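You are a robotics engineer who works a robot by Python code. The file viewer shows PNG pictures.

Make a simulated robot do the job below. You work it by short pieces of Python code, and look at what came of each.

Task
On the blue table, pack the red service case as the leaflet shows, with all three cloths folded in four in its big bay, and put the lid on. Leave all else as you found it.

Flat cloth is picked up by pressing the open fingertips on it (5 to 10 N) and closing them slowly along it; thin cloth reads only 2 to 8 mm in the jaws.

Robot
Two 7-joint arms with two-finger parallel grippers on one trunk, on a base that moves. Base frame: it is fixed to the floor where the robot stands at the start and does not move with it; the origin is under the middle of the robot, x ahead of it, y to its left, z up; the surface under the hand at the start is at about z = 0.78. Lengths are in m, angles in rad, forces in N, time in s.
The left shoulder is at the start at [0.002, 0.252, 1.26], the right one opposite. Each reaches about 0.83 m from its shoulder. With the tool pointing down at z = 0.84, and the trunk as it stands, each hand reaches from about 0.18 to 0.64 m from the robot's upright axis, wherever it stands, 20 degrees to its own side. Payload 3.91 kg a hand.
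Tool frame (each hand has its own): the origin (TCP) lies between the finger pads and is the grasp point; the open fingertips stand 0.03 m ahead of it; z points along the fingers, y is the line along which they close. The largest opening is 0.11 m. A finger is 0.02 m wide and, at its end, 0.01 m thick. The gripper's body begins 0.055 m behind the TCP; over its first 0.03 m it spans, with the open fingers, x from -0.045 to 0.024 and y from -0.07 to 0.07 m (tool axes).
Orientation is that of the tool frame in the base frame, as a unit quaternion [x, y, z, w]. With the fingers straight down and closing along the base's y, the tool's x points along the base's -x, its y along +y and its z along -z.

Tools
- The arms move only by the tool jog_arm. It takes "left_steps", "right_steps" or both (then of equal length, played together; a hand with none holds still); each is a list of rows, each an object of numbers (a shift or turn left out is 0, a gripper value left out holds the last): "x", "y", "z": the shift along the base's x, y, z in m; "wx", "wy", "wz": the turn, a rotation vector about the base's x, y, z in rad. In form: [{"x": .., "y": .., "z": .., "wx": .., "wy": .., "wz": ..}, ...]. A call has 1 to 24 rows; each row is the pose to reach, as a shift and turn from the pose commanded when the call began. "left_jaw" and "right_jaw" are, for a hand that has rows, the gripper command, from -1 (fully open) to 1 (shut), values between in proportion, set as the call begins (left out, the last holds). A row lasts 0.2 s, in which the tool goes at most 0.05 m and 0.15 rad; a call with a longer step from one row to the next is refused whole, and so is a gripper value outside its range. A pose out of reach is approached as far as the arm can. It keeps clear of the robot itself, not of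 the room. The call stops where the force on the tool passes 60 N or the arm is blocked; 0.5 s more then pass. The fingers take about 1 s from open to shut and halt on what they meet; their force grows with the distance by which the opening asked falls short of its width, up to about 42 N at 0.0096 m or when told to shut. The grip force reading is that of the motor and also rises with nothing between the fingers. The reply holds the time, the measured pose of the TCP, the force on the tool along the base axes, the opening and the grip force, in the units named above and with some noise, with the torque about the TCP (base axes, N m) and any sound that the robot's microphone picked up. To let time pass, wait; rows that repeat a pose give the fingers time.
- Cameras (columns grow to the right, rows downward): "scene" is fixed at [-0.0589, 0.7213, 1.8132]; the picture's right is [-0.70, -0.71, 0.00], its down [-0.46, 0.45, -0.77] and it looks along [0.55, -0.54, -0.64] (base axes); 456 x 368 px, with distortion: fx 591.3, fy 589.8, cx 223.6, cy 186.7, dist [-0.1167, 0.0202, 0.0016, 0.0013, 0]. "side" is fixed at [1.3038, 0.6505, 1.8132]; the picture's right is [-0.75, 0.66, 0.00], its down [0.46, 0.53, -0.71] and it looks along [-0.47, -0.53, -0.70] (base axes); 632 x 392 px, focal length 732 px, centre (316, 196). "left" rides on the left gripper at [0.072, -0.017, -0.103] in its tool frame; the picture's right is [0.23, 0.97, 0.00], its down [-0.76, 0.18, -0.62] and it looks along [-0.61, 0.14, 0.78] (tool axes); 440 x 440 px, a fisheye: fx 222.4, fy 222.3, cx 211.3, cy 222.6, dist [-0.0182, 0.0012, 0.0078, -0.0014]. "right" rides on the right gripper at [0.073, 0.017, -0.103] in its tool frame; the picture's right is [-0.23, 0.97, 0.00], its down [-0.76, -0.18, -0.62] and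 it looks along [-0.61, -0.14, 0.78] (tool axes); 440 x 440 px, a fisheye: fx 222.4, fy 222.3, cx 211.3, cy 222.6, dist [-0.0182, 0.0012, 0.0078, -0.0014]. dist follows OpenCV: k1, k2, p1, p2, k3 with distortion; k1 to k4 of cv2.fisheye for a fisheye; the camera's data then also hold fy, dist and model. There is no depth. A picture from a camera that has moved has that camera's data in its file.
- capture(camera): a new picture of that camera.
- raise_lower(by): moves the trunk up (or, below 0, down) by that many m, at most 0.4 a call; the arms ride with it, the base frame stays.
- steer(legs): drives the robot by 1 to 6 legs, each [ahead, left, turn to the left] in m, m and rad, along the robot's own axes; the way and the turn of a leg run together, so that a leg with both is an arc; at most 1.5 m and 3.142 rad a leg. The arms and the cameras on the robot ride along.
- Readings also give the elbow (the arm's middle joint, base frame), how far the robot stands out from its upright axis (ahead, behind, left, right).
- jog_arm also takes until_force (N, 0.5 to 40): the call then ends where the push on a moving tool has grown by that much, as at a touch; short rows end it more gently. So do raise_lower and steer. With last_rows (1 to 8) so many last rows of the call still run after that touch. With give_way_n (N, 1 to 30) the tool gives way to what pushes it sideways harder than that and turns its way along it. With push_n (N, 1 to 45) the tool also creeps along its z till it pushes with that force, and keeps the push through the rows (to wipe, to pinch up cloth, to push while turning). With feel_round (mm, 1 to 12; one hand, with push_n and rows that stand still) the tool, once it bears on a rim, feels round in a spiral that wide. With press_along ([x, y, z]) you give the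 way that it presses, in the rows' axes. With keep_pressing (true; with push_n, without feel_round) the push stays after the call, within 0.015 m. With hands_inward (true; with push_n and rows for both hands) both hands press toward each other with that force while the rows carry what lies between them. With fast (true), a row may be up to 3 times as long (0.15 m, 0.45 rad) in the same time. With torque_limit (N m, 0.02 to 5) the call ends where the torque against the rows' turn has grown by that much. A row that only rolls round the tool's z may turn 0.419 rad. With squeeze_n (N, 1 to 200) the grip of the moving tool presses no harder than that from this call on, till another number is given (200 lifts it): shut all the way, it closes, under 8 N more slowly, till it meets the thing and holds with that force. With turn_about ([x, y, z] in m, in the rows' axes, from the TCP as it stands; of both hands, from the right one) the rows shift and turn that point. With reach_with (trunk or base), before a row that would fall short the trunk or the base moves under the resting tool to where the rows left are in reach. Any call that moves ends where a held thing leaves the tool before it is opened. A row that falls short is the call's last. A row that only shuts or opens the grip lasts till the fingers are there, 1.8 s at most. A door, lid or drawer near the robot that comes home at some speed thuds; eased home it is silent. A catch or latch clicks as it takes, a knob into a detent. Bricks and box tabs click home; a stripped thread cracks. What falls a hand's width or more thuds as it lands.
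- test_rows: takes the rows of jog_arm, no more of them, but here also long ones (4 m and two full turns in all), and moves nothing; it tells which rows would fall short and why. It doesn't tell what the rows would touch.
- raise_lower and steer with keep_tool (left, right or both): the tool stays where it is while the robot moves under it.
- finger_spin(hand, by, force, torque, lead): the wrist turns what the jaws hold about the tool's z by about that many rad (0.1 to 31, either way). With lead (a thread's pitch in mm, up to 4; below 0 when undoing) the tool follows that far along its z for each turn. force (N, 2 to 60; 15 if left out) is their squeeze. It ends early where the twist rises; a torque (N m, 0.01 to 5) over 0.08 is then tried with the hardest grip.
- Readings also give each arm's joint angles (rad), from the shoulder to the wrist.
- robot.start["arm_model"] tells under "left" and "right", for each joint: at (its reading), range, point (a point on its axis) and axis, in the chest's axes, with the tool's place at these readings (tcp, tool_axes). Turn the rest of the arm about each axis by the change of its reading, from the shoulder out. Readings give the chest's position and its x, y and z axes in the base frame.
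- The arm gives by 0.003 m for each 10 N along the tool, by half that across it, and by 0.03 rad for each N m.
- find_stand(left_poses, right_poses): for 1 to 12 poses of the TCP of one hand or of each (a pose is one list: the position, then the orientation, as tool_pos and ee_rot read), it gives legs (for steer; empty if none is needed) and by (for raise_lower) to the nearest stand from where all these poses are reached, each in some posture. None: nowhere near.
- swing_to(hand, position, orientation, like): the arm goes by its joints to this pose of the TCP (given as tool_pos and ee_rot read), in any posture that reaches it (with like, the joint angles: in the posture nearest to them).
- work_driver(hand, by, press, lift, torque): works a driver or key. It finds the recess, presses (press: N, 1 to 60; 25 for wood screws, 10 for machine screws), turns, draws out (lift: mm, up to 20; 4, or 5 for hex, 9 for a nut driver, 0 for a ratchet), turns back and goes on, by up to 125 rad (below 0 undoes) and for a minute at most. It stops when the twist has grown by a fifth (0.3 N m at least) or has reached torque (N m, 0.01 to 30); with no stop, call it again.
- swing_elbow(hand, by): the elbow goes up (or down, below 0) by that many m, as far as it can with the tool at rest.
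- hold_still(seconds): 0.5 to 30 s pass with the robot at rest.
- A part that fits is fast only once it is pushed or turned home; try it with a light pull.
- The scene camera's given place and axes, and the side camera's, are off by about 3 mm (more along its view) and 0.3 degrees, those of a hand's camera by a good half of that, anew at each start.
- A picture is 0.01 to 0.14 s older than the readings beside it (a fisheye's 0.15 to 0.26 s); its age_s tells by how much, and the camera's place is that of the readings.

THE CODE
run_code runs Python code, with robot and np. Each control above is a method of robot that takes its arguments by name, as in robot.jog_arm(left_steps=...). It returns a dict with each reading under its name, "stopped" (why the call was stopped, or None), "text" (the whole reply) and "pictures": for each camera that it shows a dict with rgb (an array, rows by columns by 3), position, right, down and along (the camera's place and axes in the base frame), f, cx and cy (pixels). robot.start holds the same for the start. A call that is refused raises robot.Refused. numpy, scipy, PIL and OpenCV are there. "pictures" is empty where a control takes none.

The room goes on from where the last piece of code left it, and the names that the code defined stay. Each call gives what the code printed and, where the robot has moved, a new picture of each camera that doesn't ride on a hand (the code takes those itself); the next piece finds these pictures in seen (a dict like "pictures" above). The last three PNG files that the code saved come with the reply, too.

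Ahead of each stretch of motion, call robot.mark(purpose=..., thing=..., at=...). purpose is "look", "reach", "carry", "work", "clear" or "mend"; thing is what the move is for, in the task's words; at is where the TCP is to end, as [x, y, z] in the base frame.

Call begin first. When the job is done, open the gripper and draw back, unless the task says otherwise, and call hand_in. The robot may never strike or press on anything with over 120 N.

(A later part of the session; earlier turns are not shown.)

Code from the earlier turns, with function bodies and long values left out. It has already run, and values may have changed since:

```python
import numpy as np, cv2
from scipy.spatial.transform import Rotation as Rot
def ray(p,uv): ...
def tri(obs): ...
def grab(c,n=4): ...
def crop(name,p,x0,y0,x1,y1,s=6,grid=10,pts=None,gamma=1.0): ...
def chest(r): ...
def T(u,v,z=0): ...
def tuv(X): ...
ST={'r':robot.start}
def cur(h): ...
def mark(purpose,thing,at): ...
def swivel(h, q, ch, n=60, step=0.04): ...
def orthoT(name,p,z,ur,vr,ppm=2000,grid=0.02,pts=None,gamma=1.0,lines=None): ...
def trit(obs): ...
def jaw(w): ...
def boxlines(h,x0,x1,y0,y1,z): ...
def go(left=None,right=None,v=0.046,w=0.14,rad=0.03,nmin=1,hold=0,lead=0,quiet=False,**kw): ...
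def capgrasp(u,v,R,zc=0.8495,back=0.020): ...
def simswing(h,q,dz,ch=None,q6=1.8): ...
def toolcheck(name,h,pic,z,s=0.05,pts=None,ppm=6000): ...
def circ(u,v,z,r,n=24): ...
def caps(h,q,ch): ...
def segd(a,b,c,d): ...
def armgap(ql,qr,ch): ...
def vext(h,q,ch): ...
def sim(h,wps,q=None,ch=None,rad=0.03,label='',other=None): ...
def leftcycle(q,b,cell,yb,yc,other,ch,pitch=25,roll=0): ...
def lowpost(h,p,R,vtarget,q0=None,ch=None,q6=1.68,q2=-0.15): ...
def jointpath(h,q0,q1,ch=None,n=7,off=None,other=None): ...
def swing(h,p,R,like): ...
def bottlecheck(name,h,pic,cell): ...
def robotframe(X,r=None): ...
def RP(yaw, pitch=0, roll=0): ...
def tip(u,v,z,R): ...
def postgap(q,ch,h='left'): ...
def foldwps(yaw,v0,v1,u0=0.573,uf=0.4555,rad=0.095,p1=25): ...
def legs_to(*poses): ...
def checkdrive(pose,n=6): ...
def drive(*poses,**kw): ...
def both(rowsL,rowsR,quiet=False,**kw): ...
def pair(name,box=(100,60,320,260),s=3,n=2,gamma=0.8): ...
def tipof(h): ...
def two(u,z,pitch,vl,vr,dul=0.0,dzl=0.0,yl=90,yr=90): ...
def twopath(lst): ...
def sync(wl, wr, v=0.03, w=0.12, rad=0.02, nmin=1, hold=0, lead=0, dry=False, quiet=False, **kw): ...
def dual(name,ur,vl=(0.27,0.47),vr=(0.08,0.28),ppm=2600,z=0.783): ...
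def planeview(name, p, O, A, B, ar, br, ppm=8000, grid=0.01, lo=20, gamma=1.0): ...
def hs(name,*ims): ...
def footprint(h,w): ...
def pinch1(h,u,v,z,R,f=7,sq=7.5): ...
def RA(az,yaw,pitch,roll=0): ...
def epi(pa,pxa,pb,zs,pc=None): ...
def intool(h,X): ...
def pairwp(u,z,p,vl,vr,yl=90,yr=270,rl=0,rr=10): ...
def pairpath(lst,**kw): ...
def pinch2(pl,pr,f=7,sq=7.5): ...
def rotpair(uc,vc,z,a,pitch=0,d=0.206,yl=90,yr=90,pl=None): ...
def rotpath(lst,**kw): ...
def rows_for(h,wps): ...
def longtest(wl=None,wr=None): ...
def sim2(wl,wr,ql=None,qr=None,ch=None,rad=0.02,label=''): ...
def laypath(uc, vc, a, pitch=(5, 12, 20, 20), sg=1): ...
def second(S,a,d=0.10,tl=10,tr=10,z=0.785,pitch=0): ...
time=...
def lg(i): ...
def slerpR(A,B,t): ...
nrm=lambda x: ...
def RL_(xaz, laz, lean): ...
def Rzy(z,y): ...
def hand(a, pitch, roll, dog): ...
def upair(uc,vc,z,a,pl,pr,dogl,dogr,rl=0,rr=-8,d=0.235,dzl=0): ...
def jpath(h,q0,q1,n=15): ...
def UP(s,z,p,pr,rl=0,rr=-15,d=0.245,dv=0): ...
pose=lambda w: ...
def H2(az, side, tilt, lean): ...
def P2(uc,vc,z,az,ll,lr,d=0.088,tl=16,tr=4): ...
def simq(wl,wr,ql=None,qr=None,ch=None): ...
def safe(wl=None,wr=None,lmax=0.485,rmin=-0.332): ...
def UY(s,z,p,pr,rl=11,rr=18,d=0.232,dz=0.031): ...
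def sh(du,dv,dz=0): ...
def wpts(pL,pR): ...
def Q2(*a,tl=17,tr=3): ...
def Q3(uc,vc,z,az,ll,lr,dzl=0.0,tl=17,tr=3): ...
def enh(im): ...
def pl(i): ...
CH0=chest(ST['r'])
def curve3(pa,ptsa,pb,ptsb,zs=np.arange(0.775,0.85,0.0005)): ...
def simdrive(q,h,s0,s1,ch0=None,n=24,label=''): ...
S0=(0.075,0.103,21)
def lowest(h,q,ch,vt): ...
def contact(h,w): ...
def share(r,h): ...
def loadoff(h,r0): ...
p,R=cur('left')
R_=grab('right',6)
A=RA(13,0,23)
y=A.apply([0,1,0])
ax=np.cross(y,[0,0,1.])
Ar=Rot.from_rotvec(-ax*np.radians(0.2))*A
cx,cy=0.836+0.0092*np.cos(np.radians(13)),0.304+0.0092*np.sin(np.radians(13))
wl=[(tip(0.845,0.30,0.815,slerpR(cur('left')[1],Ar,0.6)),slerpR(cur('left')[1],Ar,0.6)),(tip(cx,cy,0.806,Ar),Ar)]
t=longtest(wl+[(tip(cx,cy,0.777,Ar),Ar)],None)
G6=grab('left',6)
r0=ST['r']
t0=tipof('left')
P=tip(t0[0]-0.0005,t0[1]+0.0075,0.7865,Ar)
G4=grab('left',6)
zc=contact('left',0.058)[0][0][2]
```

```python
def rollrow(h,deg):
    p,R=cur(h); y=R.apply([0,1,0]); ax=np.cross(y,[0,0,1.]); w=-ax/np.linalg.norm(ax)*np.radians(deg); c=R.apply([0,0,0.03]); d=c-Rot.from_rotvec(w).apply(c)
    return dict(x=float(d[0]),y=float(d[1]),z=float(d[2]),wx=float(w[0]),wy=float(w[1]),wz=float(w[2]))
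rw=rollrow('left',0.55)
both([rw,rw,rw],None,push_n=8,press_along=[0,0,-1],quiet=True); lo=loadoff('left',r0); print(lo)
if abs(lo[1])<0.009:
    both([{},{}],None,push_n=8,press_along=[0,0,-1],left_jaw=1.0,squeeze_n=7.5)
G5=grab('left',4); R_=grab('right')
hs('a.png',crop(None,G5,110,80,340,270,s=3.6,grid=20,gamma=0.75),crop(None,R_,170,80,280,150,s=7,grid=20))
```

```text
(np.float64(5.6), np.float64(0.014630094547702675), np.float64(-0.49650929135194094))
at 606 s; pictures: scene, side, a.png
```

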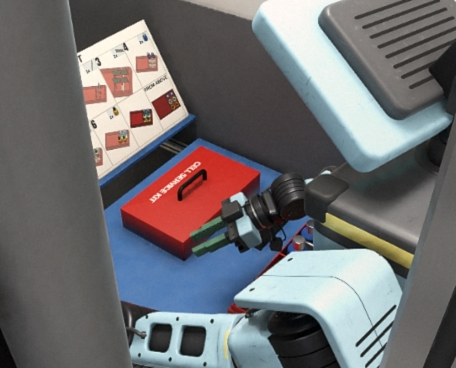

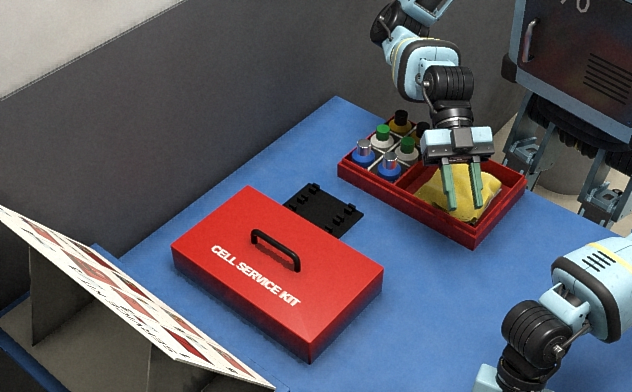

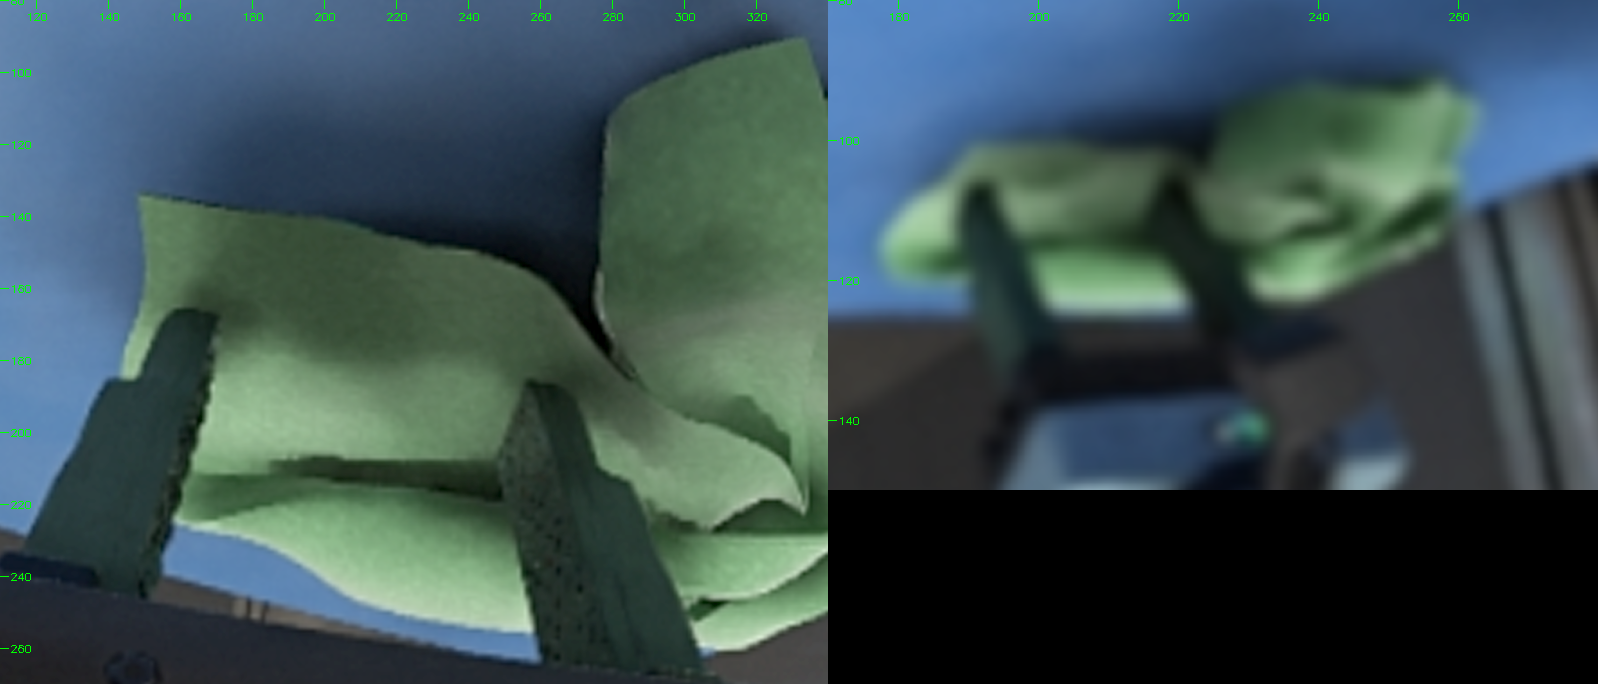

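```python
rw=rollrow('left',-0.14)
both([rw,rw,rw],None,push_n=9,press_along=[0,0,-1],quiet=True); lo=loadoff('left',r0); print(lo)
if abs(lo[1])<0.012:
    both([{},{}],None,push_n=9,press_along=[0,0,-1],left_jaw=1.0,squeeze_n=7.5)
G5=grab('left',4); R_=grab('right')
hs('a.png',crop(None,G5,110,80,340,270,s=3.6,grid=20,gamma=0.75),crop(None,R_,170,80,280,150,s=7,grid=20))
```

```text
(np.float64(9.4), np.float64(0.008478998333862465), np.float64(-0.41260271730339915))
t 611.1 stopped: None | base [0.1411, 0.1254, 0.001] chest [0.1226, 0.1246, 1.2624] trunk [-0.514, 0.0]
  left uvz [0.8345 0.3098 0.8109] zdir [ 0.385  0.082 -0.919] yaw 13.1 F [-0.5 -0.1  9.2] w 0.0022 gf 8.3 elb [0.478 0.376 1.074] q [ 1.02  0.27 -0.78  0.64  0.51 -1.01  0.67]
  >> left joints allow a turn about the tool's z of: [3.84, -2.618]
  >> stops so far: 3
at 611 s; pictures: scene, side, a.png
```

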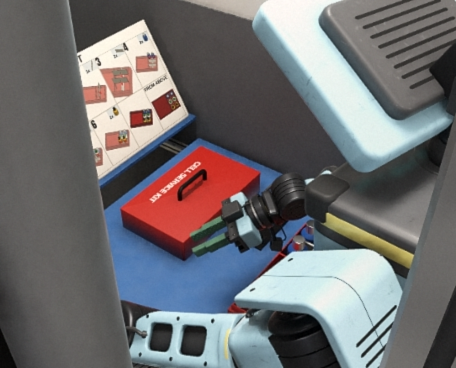

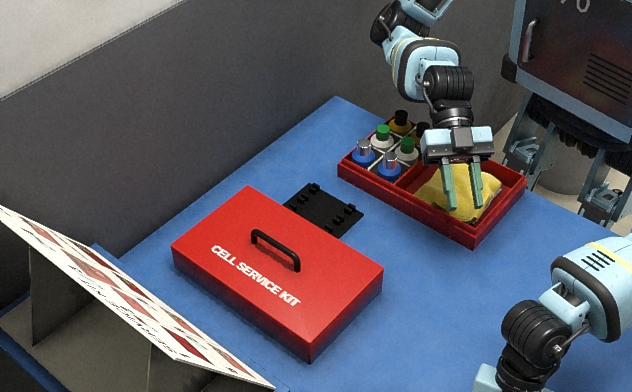

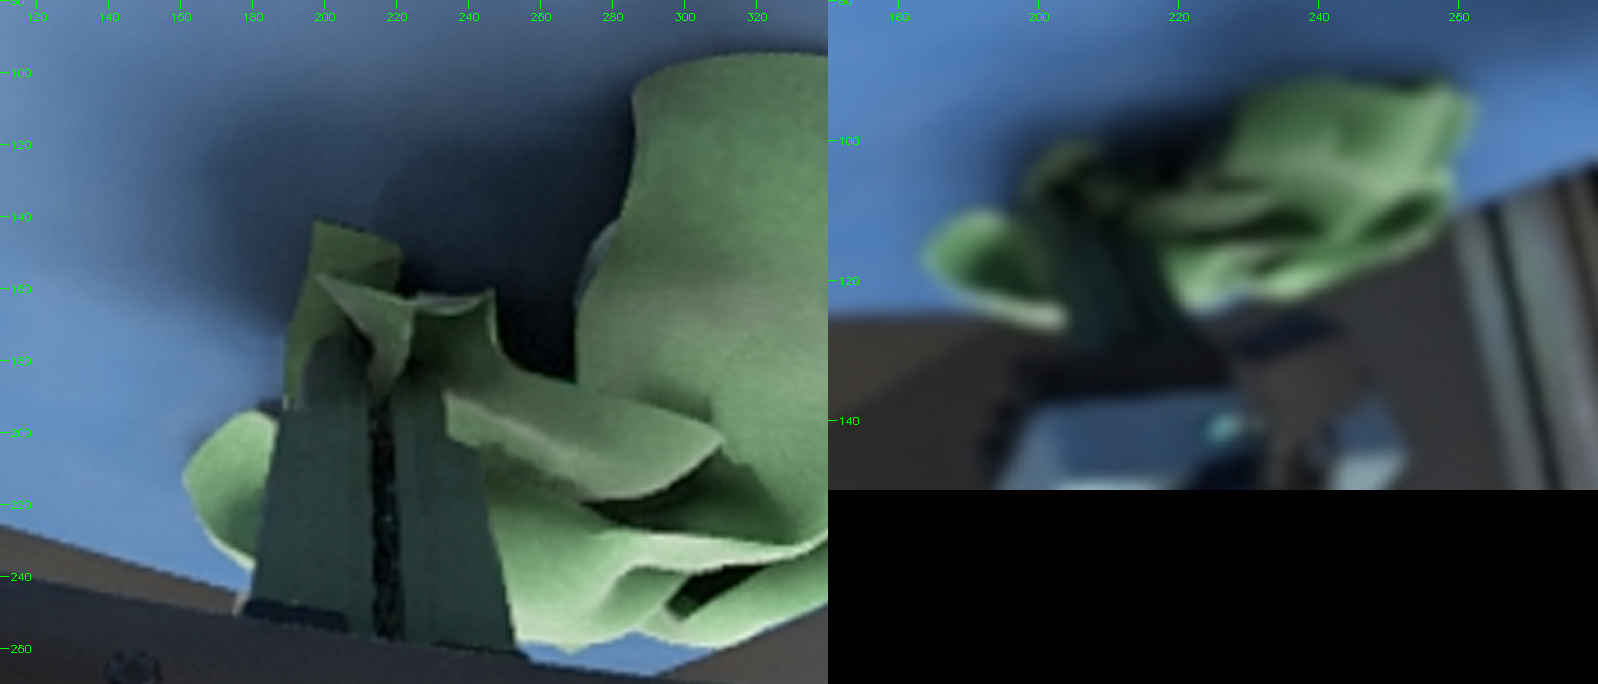

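```python
bx,by,bh=ST['r']['robot x, y, heading']; Sc=(*tuv([bx,by,0])[:2],np.degrees(bh)); print(Sc)
p0,R0=cur('left')
for AL,PL in((RA(5,10,48),(0.745,0.27,1.13)),(RA(0,0,50),(0.73,0.27,1.13)),(RA(10,0,52),(0.74,0.28,1.15))):
    A3=RA(12,0,32); wl=[(p0+T(-0.003,0,0.03),R0),(tip(0.82,0.31,0.92,A3),A3),(tip(*PL,AL),AL)]
    q2=sim('left',wl,label='lift'); q2=simdrive(q2,'left',Sc,S0)
qr=simdrive(ST['r']['right_joint angles'],'right',Sc,S0)
```

```text
(np.float64(0.15915710976626582), np.float64(0.10150558807695667), np.float64(0.057295779513082325))
lift left elb v[0.376,0.496] u[0.45,0.48] zmin 1.07 end [0.467 0.496 1.121] err 0.0000 mg j6 0.24 gap 0.152 vext[0.183,0.561] q [ 1.09  0.65 -0.74  2.01  0.45 -1.77  1.17]
 left drive elb v[0.416,0.496] end [0.34  0.416 1.172] err 0.0000 post 0.074 q6max 1.77 [ 1.37  0.07 -0.92  1.18  0.44 -1.33  0.88]
lift left elb v[0.376,0.511] u[0.44,0.48] zmin 1.07 end [0.452 0.511 1.112] err 0.0000 mg j6 0.29 gap 0.155 vext[0.187,0.576] q [ 1.02  0.7  -0.69  2.1   0.46 -1.72  0.94]
 left drive elb v[0.436,0.511] end [0.329 0.436 1.153] err 0.0000 post 0.069 q6max 1.72 [ 1.31  0.14 -0.89  1.32  0.45 -1.32  0.65]
lift left elb v[0.376,0.518] u[0.45,0.48] zmin 1.07 end [0.473 0.518 1.167] err 0.0001 mg j6 0.24 gap 0.154 vext[0.184,0.583] q [ 1.26  0.75 -0.96  2.05  0.49 -1.77  1.21]
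 left drive elb v[0.437,0.518] end [0.341 0.437 1.197] err 0.0000 post 0.069 q6max 1.77 [ 1.46  0.14 -1.09  1.25  0.47 -1.34  0.92]
 right drive elb v[-0.295,-0.275] end [ 0.286 -0.295  1.007] err 0.0000 post 9.000 q6max 0.83 [ 0.49  0.63 -0.68  1.99  0.45 -0.78  0.32]
at 611 s; pictures: none, as the robot has not moved
```

```python
for AL,PL in((RA(10,10,52),(0.78,0.255,1.02)),(RA(10,10,55),(0.775,0.25,1.05)),(RA(5,0,52),(0.77,0.24,1.05))):
    A3=RA(12,0,32); wl=[(p0+T(-0.003,0,0.03),R0),(tip(0.825,0.295,0.90,A3),A3),(tip(*PL,AL),AL)]
    q2=sim('left',wl,label='lift'); q2=simdrive(q2,'left',Sc,S0)
    for AP,PP in((RA(-25,0,58),(0.62,0.255,1.17)),(RA(-45,0,58),(0.60,0.23,1.17))):
        sim('left',[(tip(*PP,AP),AP)],q=q2,ch=CH0,other=qr,label='   present')
```

```text
lift left elb v[0.376,0.465] u[0.44,0.48] zmin 1.06 end [0.44  0.464 1.058] err 0.0000 mg j6 0.46 gap 0.096 vext[0.162,0.530] q [ 0.87  0.53 -0.78  1.82  0.1  -1.54  1.23]
 left drive elb v[0.361,0.464] end [0.333 0.361 1.132] err 0.0000 post 0.081 q6max 1.54 [ 1.24 -0.08 -0.93  0.86  0.16 -1.04  1.01]
   present left elb v[0.360,0.532] u[0.27,0.33] zmin 1.11 end [0.272 0.532 1.132] err 0.0000 mg j2 0.32 gap 0.096 vext[0.162,0.597] q [ 1.2   0.46 -0.85  1.87  0.78 -1.22  0.45]
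   present left elb v[0.360,0.545] u[0.27,0.33] zmin 1.11 end [0.267 0.545 1.141] err 0.0000 mg j2 0.32 gap 0.096 vext[0.162,0.610] q [ 1.22  0.51 -0.85  1.8   1.18 -1.09  0.05]
lift left elb v[0.376,0.465] u[0.44,0.48] zmin 1.06 end [0.446 0.463 1.064] err 0.0000 mg j6 0.41 gap 0.104 vext[0.156,0.530] q [ 0.9   0.53 -0.79  1.88  0.08 -1.59  1.23]
 left drive elb v[0.370,0.463] end [0.332 0.37  1.132] err 0.0000 post 0.081 q6max 1.59 [ 1.24 -0.06 -0.94  0.98  0.13 -1.1   1.04]
   present left elb v[0.370,0.534] u[0.27,0.33] zmin 1.11 end [0.272 0.534 1.134] err 0.0000 mg j2 0.35 gap 0.103 vext[0.156,0.599] q [ 1.2   0.47 -0.86  1.87  0.79 -1.21  0.46]
   present left elb v[0.370,0.547] u[0.27,0.33] zmin 1.11 end [0.266 0.547 1.144] err 0.0000 mg j2 0.35 gap 0.103 vext[0.156,0.612] q [ 1.23  0.52 -0.86  1.8   1.18 -1.07  0.06]
lift left elb v[0.376,0.473] u[0.45,0.48] zmin 1.07 end [0.45  0.473 1.076] err 0.0000 mg j6 0.44 gap 0.117 vext[0.150,0.538] q [ 0.94  0.57 -0.82  1.9   0.2  -1.56  1.03]
 left drive elb v[0.379,0.473] end [0.334 0.379 1.138] err 0.0000 post 0.080 q6max 1.56 [ 1.26 -0.03 -0.97  1.    0.26 -1.09  0.78]
   present left elb v[0.378,0.528] u[0.27,0.33] zmin 1.12 end [0.272 0.528 1.127] err 0.0000 mg j2 0.37 gap 0.119 vext[0.150,0.593] q [ 1.18  0.45 -0.82  1.87  0.77 -1.23  0.44]
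   present left elb v[0.378,0.540] u[0.27,0.33] zmin 1.12 end [0.267 0.54  1.134] err 0.0000 mg j2 0.37 gap 0.119 vext[0.150,0.605] q [ 1.2   0.49 -0.81  1.8   1.16 -1.11  0.04]
at 611 s; pictures: none, as the robot has not moved
```

```python
AL=RA(10,10,55); A3=RA(12,0,32)
wl=[(p0+T(-0.002,0,0.025),R0),(tip(0.825,0.295,0.90,A3),A3),(tip(0.775,0.25,1.05,AL),AL)]
if safe(wl):
    mark('carry','green cloth',wl[-1][0])
    both([{}],None,left_jaw=1.0,squeeze_n=22,quiet=True)
    go(left=wl,v=0.028,rad=0.02)
G5=grab('left',4); R_=grab('right')
hs('a.png',cv2.resize(G5['rgb'],None,fx=1.8,fy=1.8,interpolation=cv2.INTER_CUBIC),cv2.resize(R_['rgb'],None,fx=1.8,fy=1.8,interpolation=cv2.INTER_CUBIC))
```

```text
guard L elbow 0.465 ext 0.530 post 0.132 q6 1.59 q7 1.23
t 614.5 stopped: None | base [0.1411, 0.1254, 0.001] chest [0.1236, 0.1249, 1.2625] trunk [-0.514, 0.0]
  left uvz [0.7491 0.2473 1.0633] zdir [ 0.8    0.142 -0.583] yaw 16.0 F [ 0.2 -0.5  0.4] w 0.0022 gf 20.9 elb [0.445 0.464 1.062] q [ 0.89  0.54 -0.78  1.88  0.08 -1.6   1.23]
  >> left joints allow a turn about the tool's z of: [5.411, -2.618]
  >> stops so far: 3
at 615 s; pictures: scene, side, a.png
```

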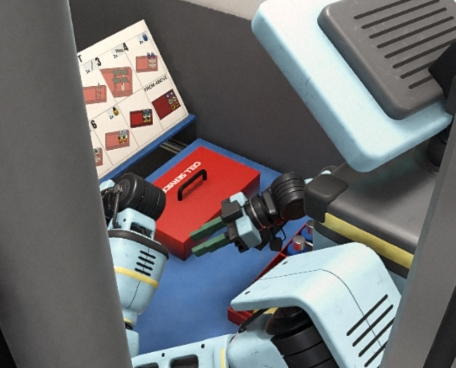

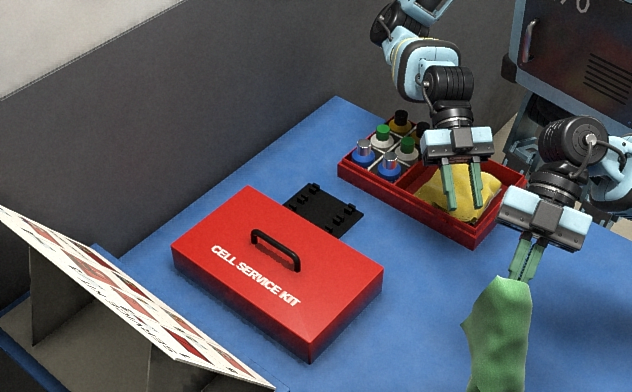

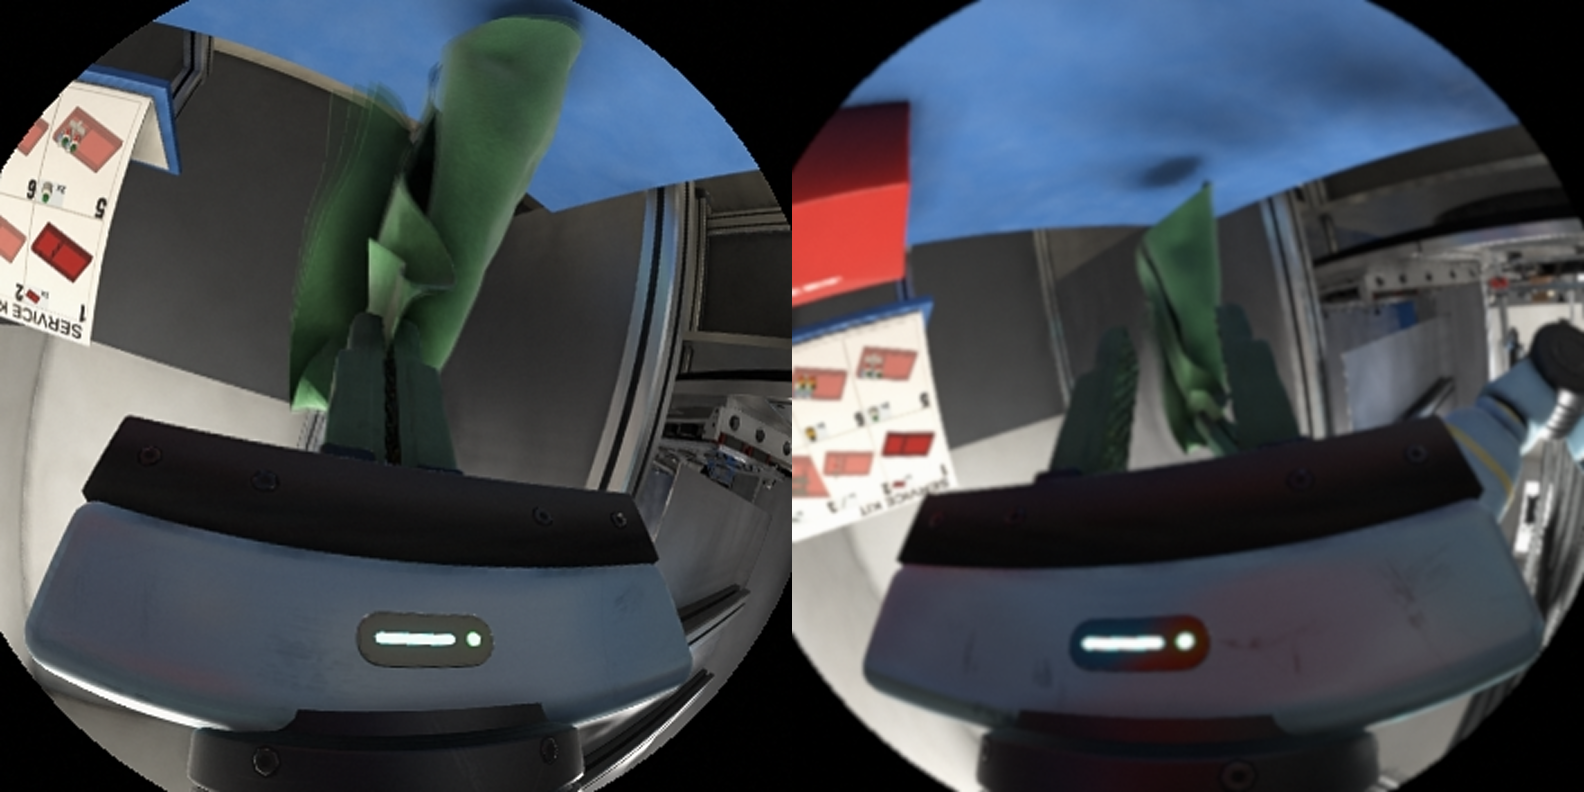

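```python
G5=grab('left',6); R_=grab('right',6); sd=grab('side',6)
hs('a.png',crop(None,G5,140,0,340,240,s=3.4,grid=20,gamma=0.7),crop(None,R_,170,85,270,265,s=4.6,grid=20,gamma=0.7),crop(None,sd,450,255,560,392,s=5,grid=20,gamma=0.8))
print(trit([(R_,(231,101)),(G5,(320,20))]))
```

```text
(array([0.7551, 0.3021, 0.8075]), [array([-0.5,  0.2]), array([1., 0.])])
at 617 s; pictures: a.png
```

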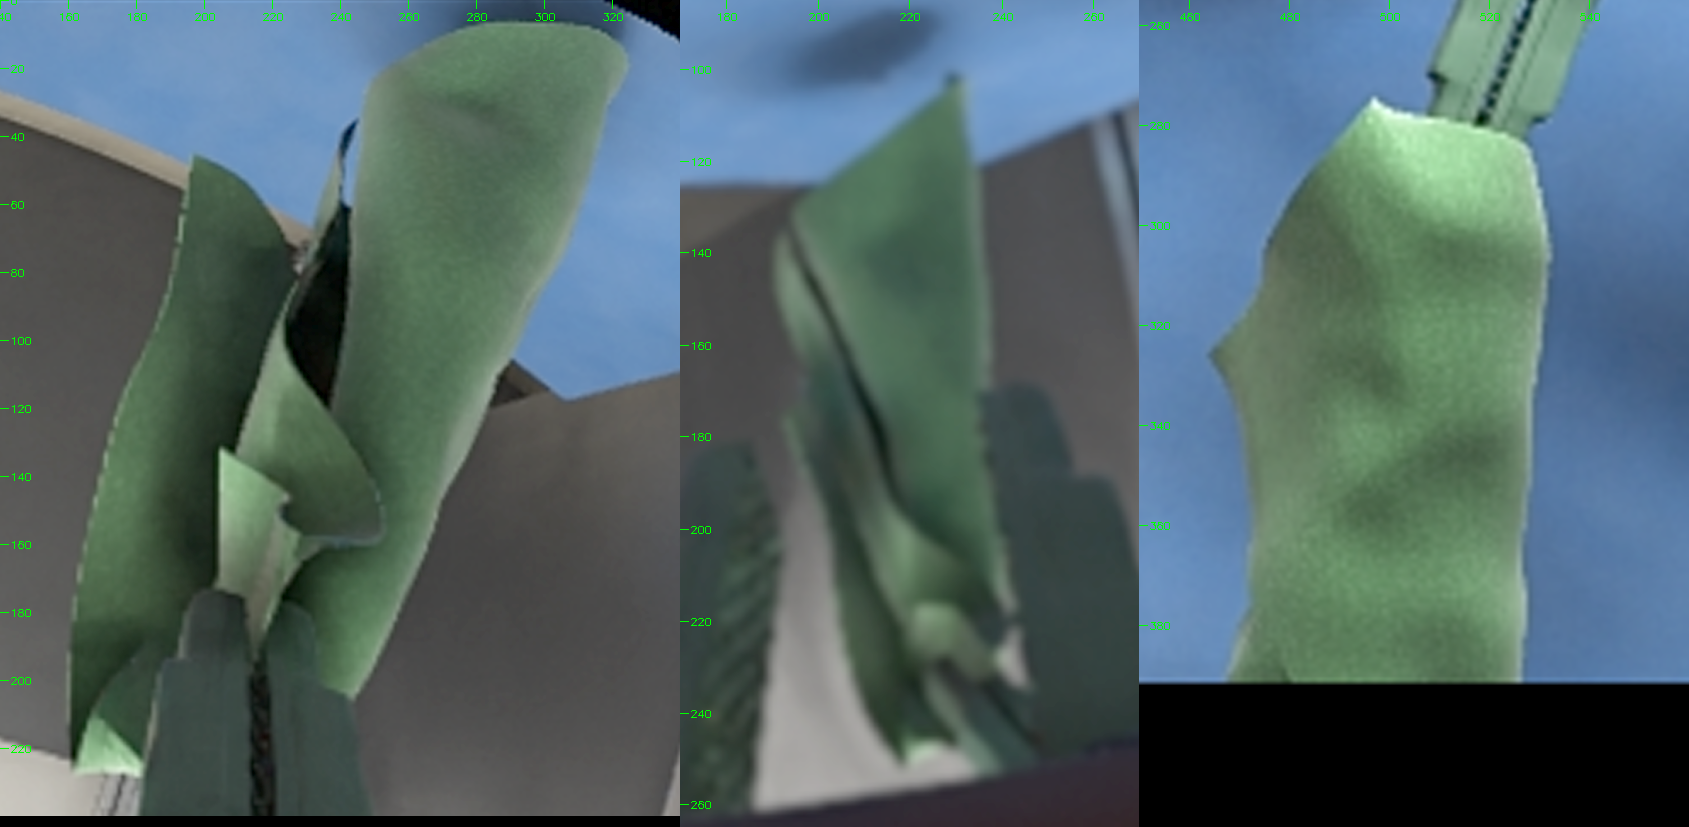

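```python
mark('carry','green cloth',cur('left')[0])
drive(S0,keep_tool='both')
ch=chest(ST['r']); ql0=np.array(ST['r']['left_joint angles'])
sw=swivel('left',ql0,ch,n=60)
for q,e in sw[::6]:
    if e[2]<1.16: print(np.round(q,2),np.round(e,3))
```

```text
t 620.8 stopped: None | base [0.0605, 0.1124, 0.361] chest [0.0416, 0.1064, 1.2624] trunk [-0.514, 0.0]
  left uvz [0.7503 0.2449 1.0628] zdir [ 0.798  0.148 -0.585] yaw 16.3 F [ 0.2 -0.   0.4] w 0.0022 gf 21.2 elb [0.333 0.368 1.13 ] q [ 1.23 -0.06 -0.94  0.97  0.12 -1.11  1.04]
  right uvz [0.5816 0.0696 0.9739] zdir [ 0.623  0.623 -0.473] yaw 44.9 F [-0.4 -0.3  0. ] w 0.0319 gf 0.0 elb [ 0.288 -0.297  1.009] q [ 0.5   0.64 -0.69  1.99  0.45 -0.78  0.33]
  >> stops so far: 3
base uv [0.0775 0.1014 0.    ] rel heading 11.583776404222718
[ 1.29 -0.02 -1.07  0.97  0.22 -1.09  1.12] [0.338 0.38  1.144]
[ 1.22 -0.07 -0.91  0.97  0.1  -1.11  1.02] [0.332 0.366 1.127]
[ 1.16 -0.12 -0.75  0.97 -0.02 -1.11  0.92] [0.326 0.349 1.113]
[ 1.11 -0.19 -0.59  0.97 -0.14 -1.11  0.82] [0.32  0.329 1.103]
[ 1.07 -0.26 -0.43  0.97 -0.26 -1.09  0.72] [0.314 0.308 1.096]
[ 1.04 -0.34 -0.27  0.97 -0.37 -1.06  0.62] [0.309 0.286 1.094]
at 621 s; pictures: scene, side
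```

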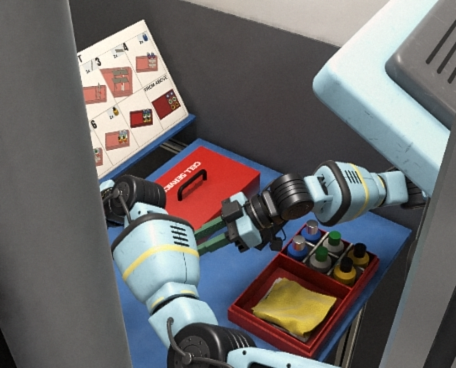

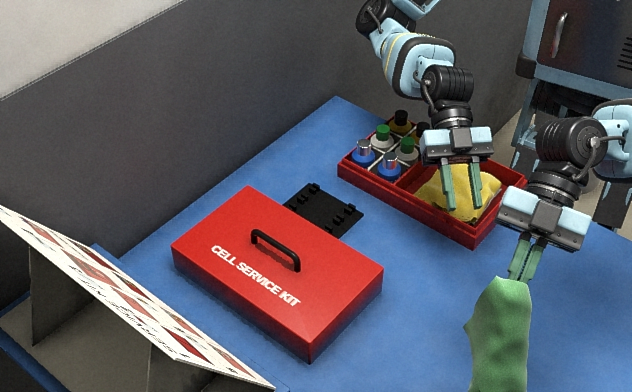

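```python
G5=grab('left',6); R_=grab('right',6); sd=grab('side',6); sc=grab('scene',4)
hs('a.png',crop(None,G5,140,0,340,240,s=3.4,grid=20,gamma=0.7),crop(None,R_,170,85,270,265,s=4.6,grid=20,gamma=0.7),crop(None,sd,450,255,560,392,s=5,grid=20,gamma=0.8))
print('K',trit([(G5,(197,46)),(sd,(463,328))]),trit([(G5,(197,46)),(sd,(463,328)),(R_,(192,175))]))
print('top',trit([(G5,(162,227)),(sd,(496,276))]),trit([(R_,(219,251)),(sd,(496,276))]))
print(tipof('left'))
```

```text
K (array([0.7813, 0.2041, 0.9372]), [array([3.3, 0.8]), array([-1.7, -1. ])]) (array([0.7826, 0.203 , 0.9369]), [array([1.8, 0.8]), array([-2.9, -0.7]), array([ 1.6, -0.3])])
top (array([0.7861, 0.2323, 1.0818]), [array([3.8, 0.8]), array([-2. , -0.9])]) (array([0.7891, 0.2322, 1.0808]), [array([2.4, 0.4]), array([-3.4,  0.9])])
[0.7742 0.2494 1.0453]
at 622 s; pictures: a.png
```

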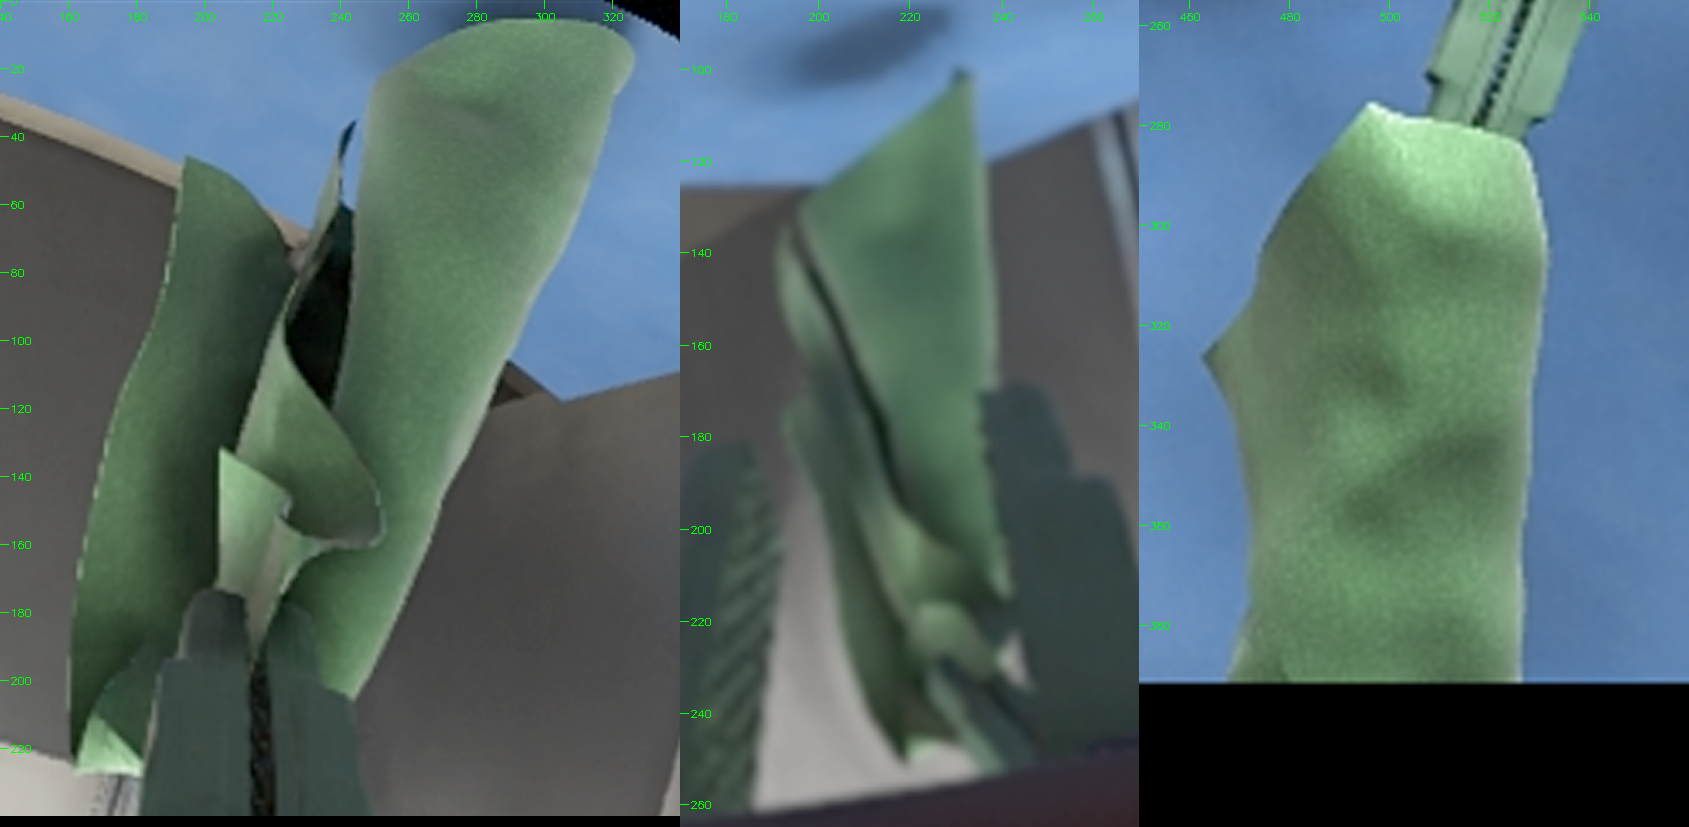

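```python
hs('a.png',crop(None,G5,175,30,245,130,s=7.5,grid=10,gamma=0.6),crop(None,sd,452,295,492,365,s=10.5,grid=10,gamma=0.9),crop(None,R_,180,130,220,210,s=9,grid=10,gamma=0.6))
zs=np.arange(0.86,1.09,0.0005)
print('up edge'); curve3(G5,[(194.5,46),(193,65),(189,85),(183,102),(175,120)],sd,[(463,326.5),(468,321),(473,314),(475,305),(480,295),(488,284),(496,276)],zs)
print('second edge'); curve3(G5,[(194.5,46),(203,48),(211,53),(218,61),(224,70)],sd,[(463,326.5),(467,332),(470,340),(472,350),(473,362),(473,375)],zs)
```

```text
up edge
(194.5, 46) [0.7811 0.1995 0.9395] 4.7
(193, 65) [0.7895 0.2065 0.9525] 2.2
(189, 85) [0.7994 0.2119 0.9665] 0.9
(183, 102) [0.8083 0.2144 0.9795] 1.6
(175, 120) [0.8184 0.2155 0.994 ] 3.7
second edge
(194.5, 46) [0.7811 0.1995 0.9395] 4.7
(203, 48) [0.7798 0.2064 0.9385] 0.2
(211, 53) [0.7827 0.2145 0.937 ] 0.2
(218, 61) [0.7905 0.2242 0.935 ] 0.0
(224, 70) [0.8018 0.2351 0.932 ] 0.1
at 622 s; pictures: a.png
```

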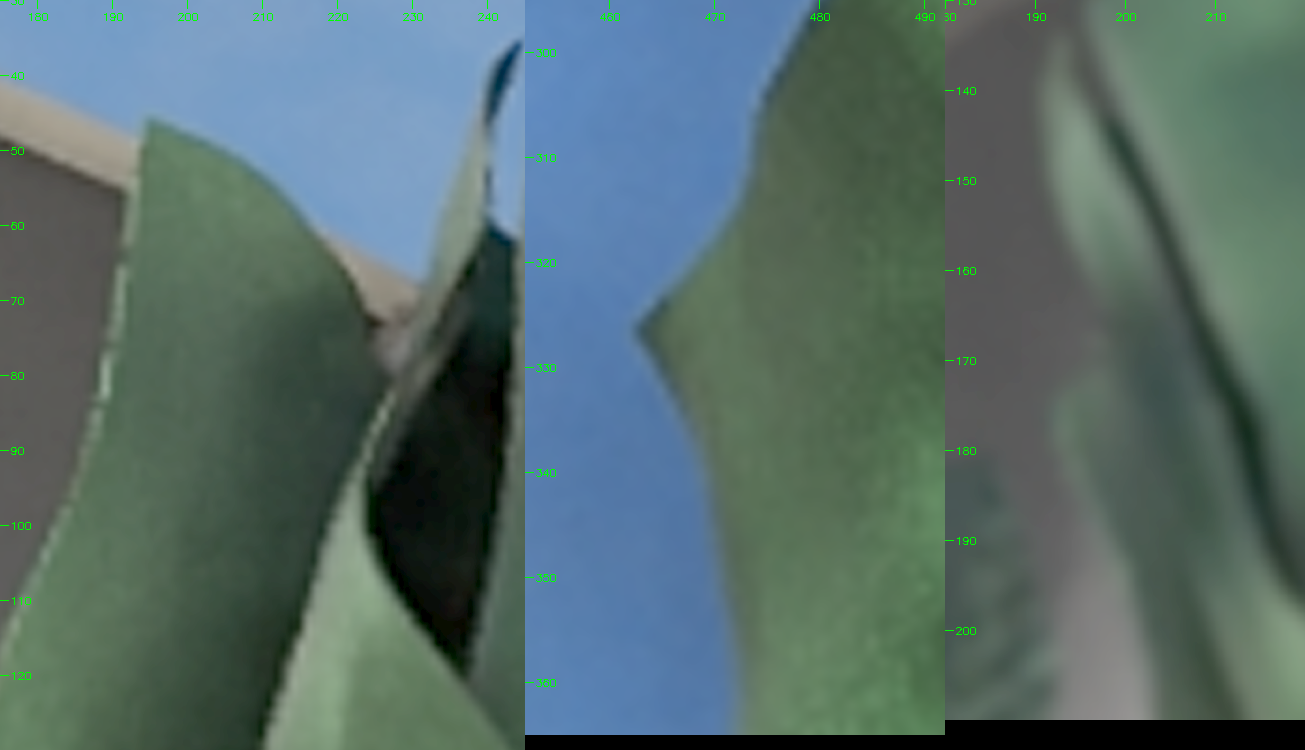

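```python
pl0,Rl0=cur('left'); dL=T(-0.09,-0.015,0.025)
K=np.array([0.782,0.203,0.937])+tuv(dL); W=RA(50,0,66); zd=tuv(W.apply([0,0,1]))
grip_t=K+zd*0.02+np.array([0,0,0.018]); pre=grip_t-zd*0.06; print(K,grip_t,pre)
wl=[(pl0+dL,Rl0)]; wr=[(tip(*pre,W),W)]
ql,qr=sim2(wl,wr); sim2([wl[0]],[(tip(*grip_t,W),W)],ql,qr)
if safe(wl,wr):
    mark('reach','green cloth',tip(*grip_t,W)); sync(wl,wr,v=0.016,right_jaw=jaw(0.034))
time.sleep(1.5)
G5=grab('left',4); R_=grab('right',4); sd=grab('side',4)
hs('a.png',crop(None,G5,90,0,340,240,s=3.0,grid=20,gamma=0.7),crop(None,R_,130,60,310,265,s=3.6,grid=20,gamma=0.7))
hs('b.png',crop(None,sd,420,170,590,392,s=3.6,grid=20,gamma=0.8))
```

```text
[0.692 0.188 0.962] [0.7037 0.202  0.9719] [0.6685 0.16   0.9963]
 gap 0.031 (4, 3, 0.95)
    left elb v[0.368,0.409] end [0.308 0.409 1.09 ] err 0.0000 mg j2 0.34 q [ 1.11  0.08 -0.95  1.51  0.09 -1.45  1.1 ] post 0.074
    right elb v[-0.297,-0.234] end [ 0.353 -0.234  1.03 ] err 0.0000 mg j4 0.53 q [ 0.77  0.48 -0.79  1.69  0.63 -0.68  0.17] 
 gap 0.030 (4, 3, 0.19)
    left elb v[0.409,0.409] end [0.308 0.409 1.09 ] err 0.0000 mg j2 0.48 q [ 1.11  0.08 -0.95  1.51  0.09 -1.45  1.1 ] post 0.074
    right elb v[-0.234,-0.184] end [ 0.373 -0.184  1.035] err 0.0000 mg j2 0.74 q [ 0.86  0.34 -0.85  1.42  0.66 -0.58  0.09] 
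guard L elbow 0.409 ext 0.469 post 0.076 q6 1.44 q7 1.10
guard R elbow -0.297 q6 0.77 q7 0.33
8 rows every row is in reach
t 623.6 stopped: None | base [0.0606, 0.1124, 0.361] chest [0.0419, 0.1067, 1.2623] trunk [-0.514, 0.0]
  left uvz [0.661  0.2304 1.0874] zdir [ 0.798  0.146 -0.585] yaw 16.2 F [ 0.5 -0.1  0.1] w 0.0022 gf 21.7 elb [0.307 0.409 1.09 ] q [ 1.11  0.08 -0.95  1.5   0.09 -1.45  1.1 ]
  right uvz [0.6515 0.1391 1.0083] zdir [ 0.587  0.7   -0.407] yaw 50.1 F [-0.2 -0.5  0. ] w 0.035 gf 0.2 elb [ 0.354 -0.233  1.03 ] q [ 0.77  0.48 -0.79  1.68  0.63 -0.68  0.16]
  >> left joints allow a turn about the tool's z of: [5.236, -1.571]
  >> right joints allow a turn about the tool's z of: [2.443, -5.585]
  >> stops so far: 3
at 625 s; pictures: scene, side, a.png, b.png
```

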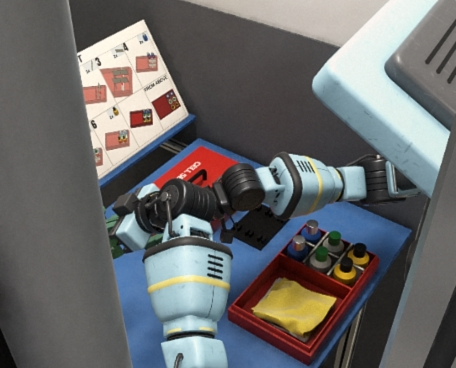

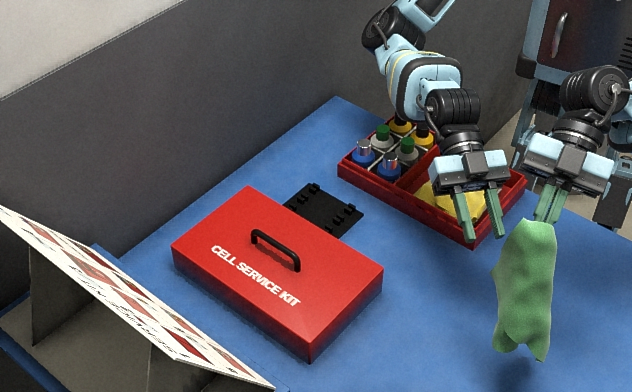

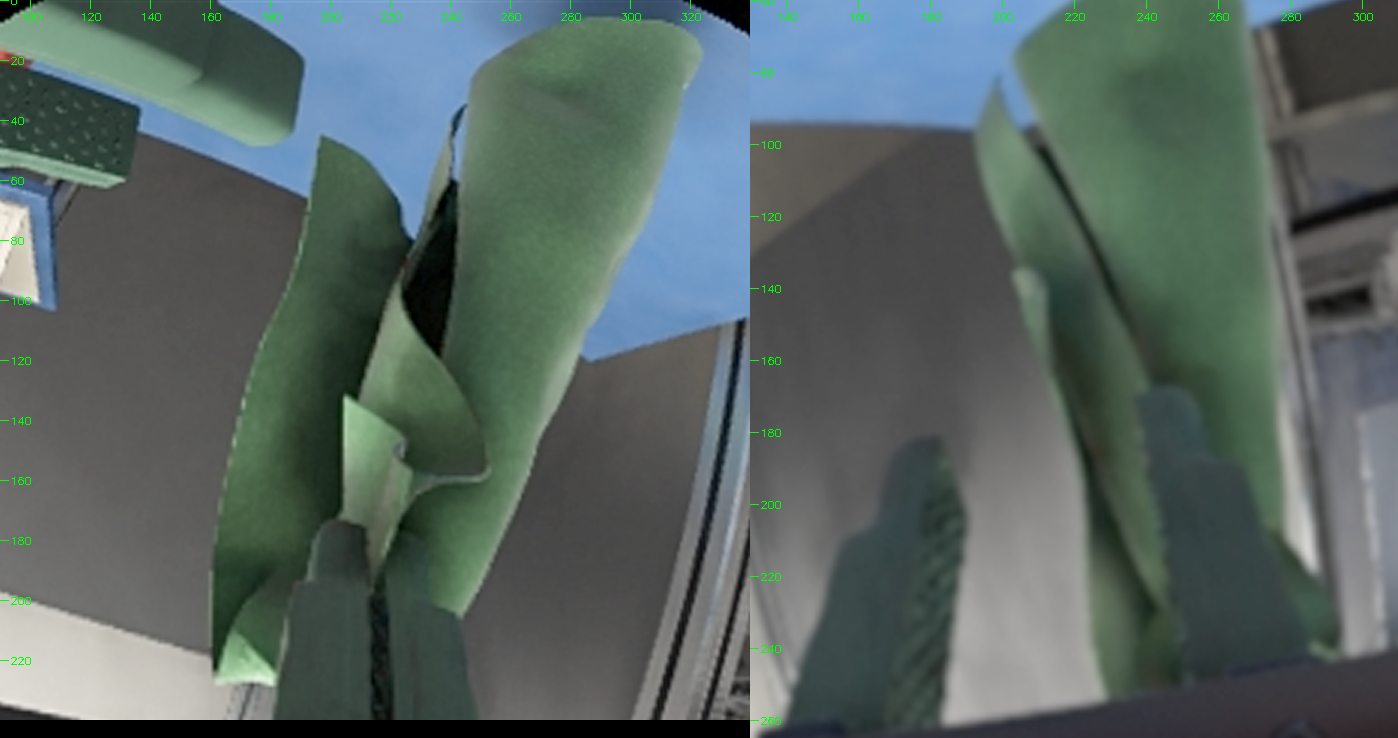

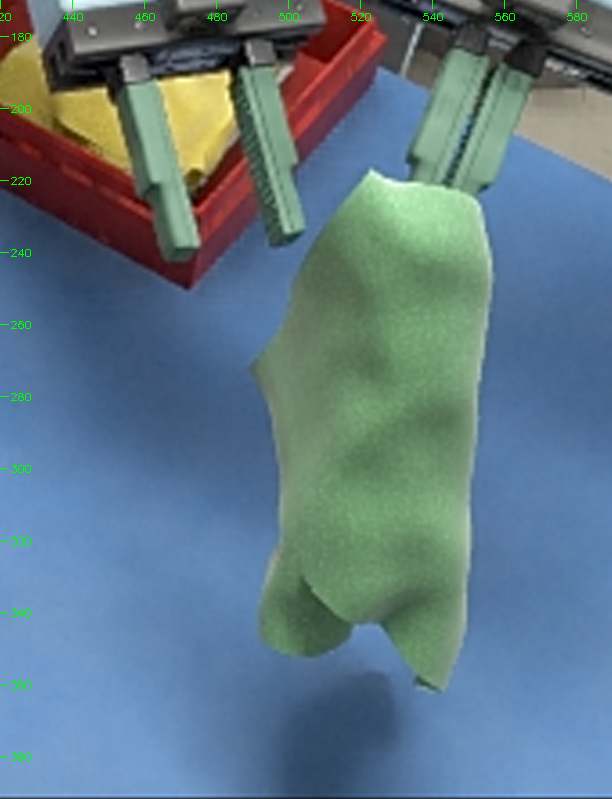

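```python
for obs in([(R_,(203,134)),(sd,(489.5,272))],[(R_,(203,134)),(G5,(196.5,45))],[(R_,(203,134)),(G5,(196.5,45)),(sd,(489.5,272))]):
    X,res=tri(obs); print(np.round(tuv(X),4),intool('right',X),res)
# the flap, edge-on in the right camera
for px in((203,134),(209,137),(212,148),(207,150),(212,163),(218,178)):
    o=[]
    for dist in(0.19,0.21,0.23): o.append(intool('right',R_['position']+ray(R_,[px])[0]*dist))
    print(px,o)
p,Rr=cur('right'); tipsR=[p+Rr.apply([x,y,0.03]) for x in(-.01,.01) for y in(-.0175,-.0275,.0175,.0275)]
hs('a.png',crop(None,G5,90,0,260,130,s=5.0,grid=20,gamma=0.7,pts=tipsR),crop(None,R_,185,110,240,200,s=7,grid=10,gamma=0.7))
```

```text
[0.686  0.1862 0.9566] [0.0235 0.0039 0.0742] [array([5.8, 0.6]), array([-3.2,  0.7])]
[0.6953 0.1865 0.9557] [ 0.0218 -0.0031  0.0803] [array([-1.7,  2.3]), array([ 2.5, -1.5])]
[0.6892 0.1867 0.9593] [0.02   0.0017 0.0753] [array([4.2, 4.6]), array([ 3.8, -2.7]), array([-3.7,  1. ])]
(203, 134) [array([ 0.0238, -0.0011,  0.0793]), array([ 0.0187, -0.003 ,  0.0985]), array([ 0.0136, -0.005 ,  0.1178])]
(209, 137) [array([0.0202, 0.0032, 0.0787]), array([0.0147, 0.0017, 0.0979]), array([0.0093, 0.0002, 0.1171])]
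(212, 148) [array([0.0108, 0.0036, 0.0758]), array([0.0044, 0.0021, 0.0947]), array([-0.0021,  0.0007,  0.1136])]
(207, 150) [array([ 0.0102, -0.0008,  0.0752]), array([ 0.0037, -0.0028,  0.094 ]), array([-0.0028, -0.0047,  0.1128])]
(212, 163) [array([-0.0009,  0.0009,  0.0711]), array([-0.0086, -0.0009,  0.0895]), array([-0.0162, -0.0026,  0.1079])]
(218, 178) [array([-0.0133,  0.0032,  0.0656]), array([-0.0223,  0.0017,  0.0834]), array([-0.0313,  0.0002,  0.1013])]
at 625 s; pictures: a.png
```

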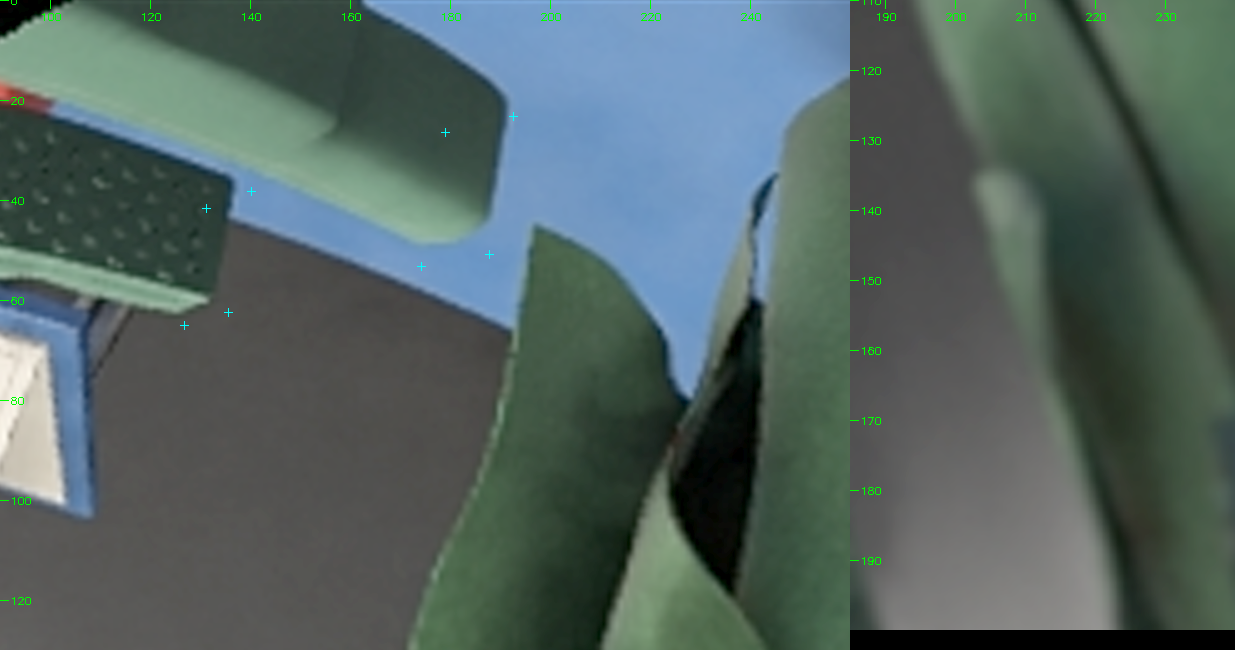

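```python
p,Rr=cur('right'); P1=p+Rr.apply([0.009,0.0,0.03]); P2_=p+Rr.apply([0.009,0.0,0.070])
mark('reach','green cloth',P2_)
go(right=[(P1,Rr),(P2_,Rr)],v=0.014,rad=0.01,right_jaw=jaw(0.028))
G5=grab('left',4); R_=grab('right',4); sd=grab('side',4)
hs('a.png',crop(None,G5,130,0,300,170,s=4,grid=20,gamma=0.7),crop(None,R_,150,100,280,265,s=4.2,grid=20,gamma=0.7),crop(None,sd,465,225,545,315,s=6,grid=20,gamma=0.8))
```

```text
t 626.6 stopped: None | base [0.0606, 0.1124, 0.361] chest [0.0418, 0.1067, 1.2623] trunk [-0.514, 0.0]
  right uvz [0.6898 0.1851 0.9713] zdir [ 0.588  0.699 -0.408] yaw 50.0 F [-0.3 -0.4  0. ] w 0.0279 gf 0.0 elb [ 0.373 -0.177  1.034] q [ 0.86  0.32 -0.86  1.37  0.66 -0.54  0.06]
  >> right joints allow a turn about the tool's z of: [2.269, -5.76]
  >> stops so far: 3
at 627 s; pictures: scene, side, a.png
```

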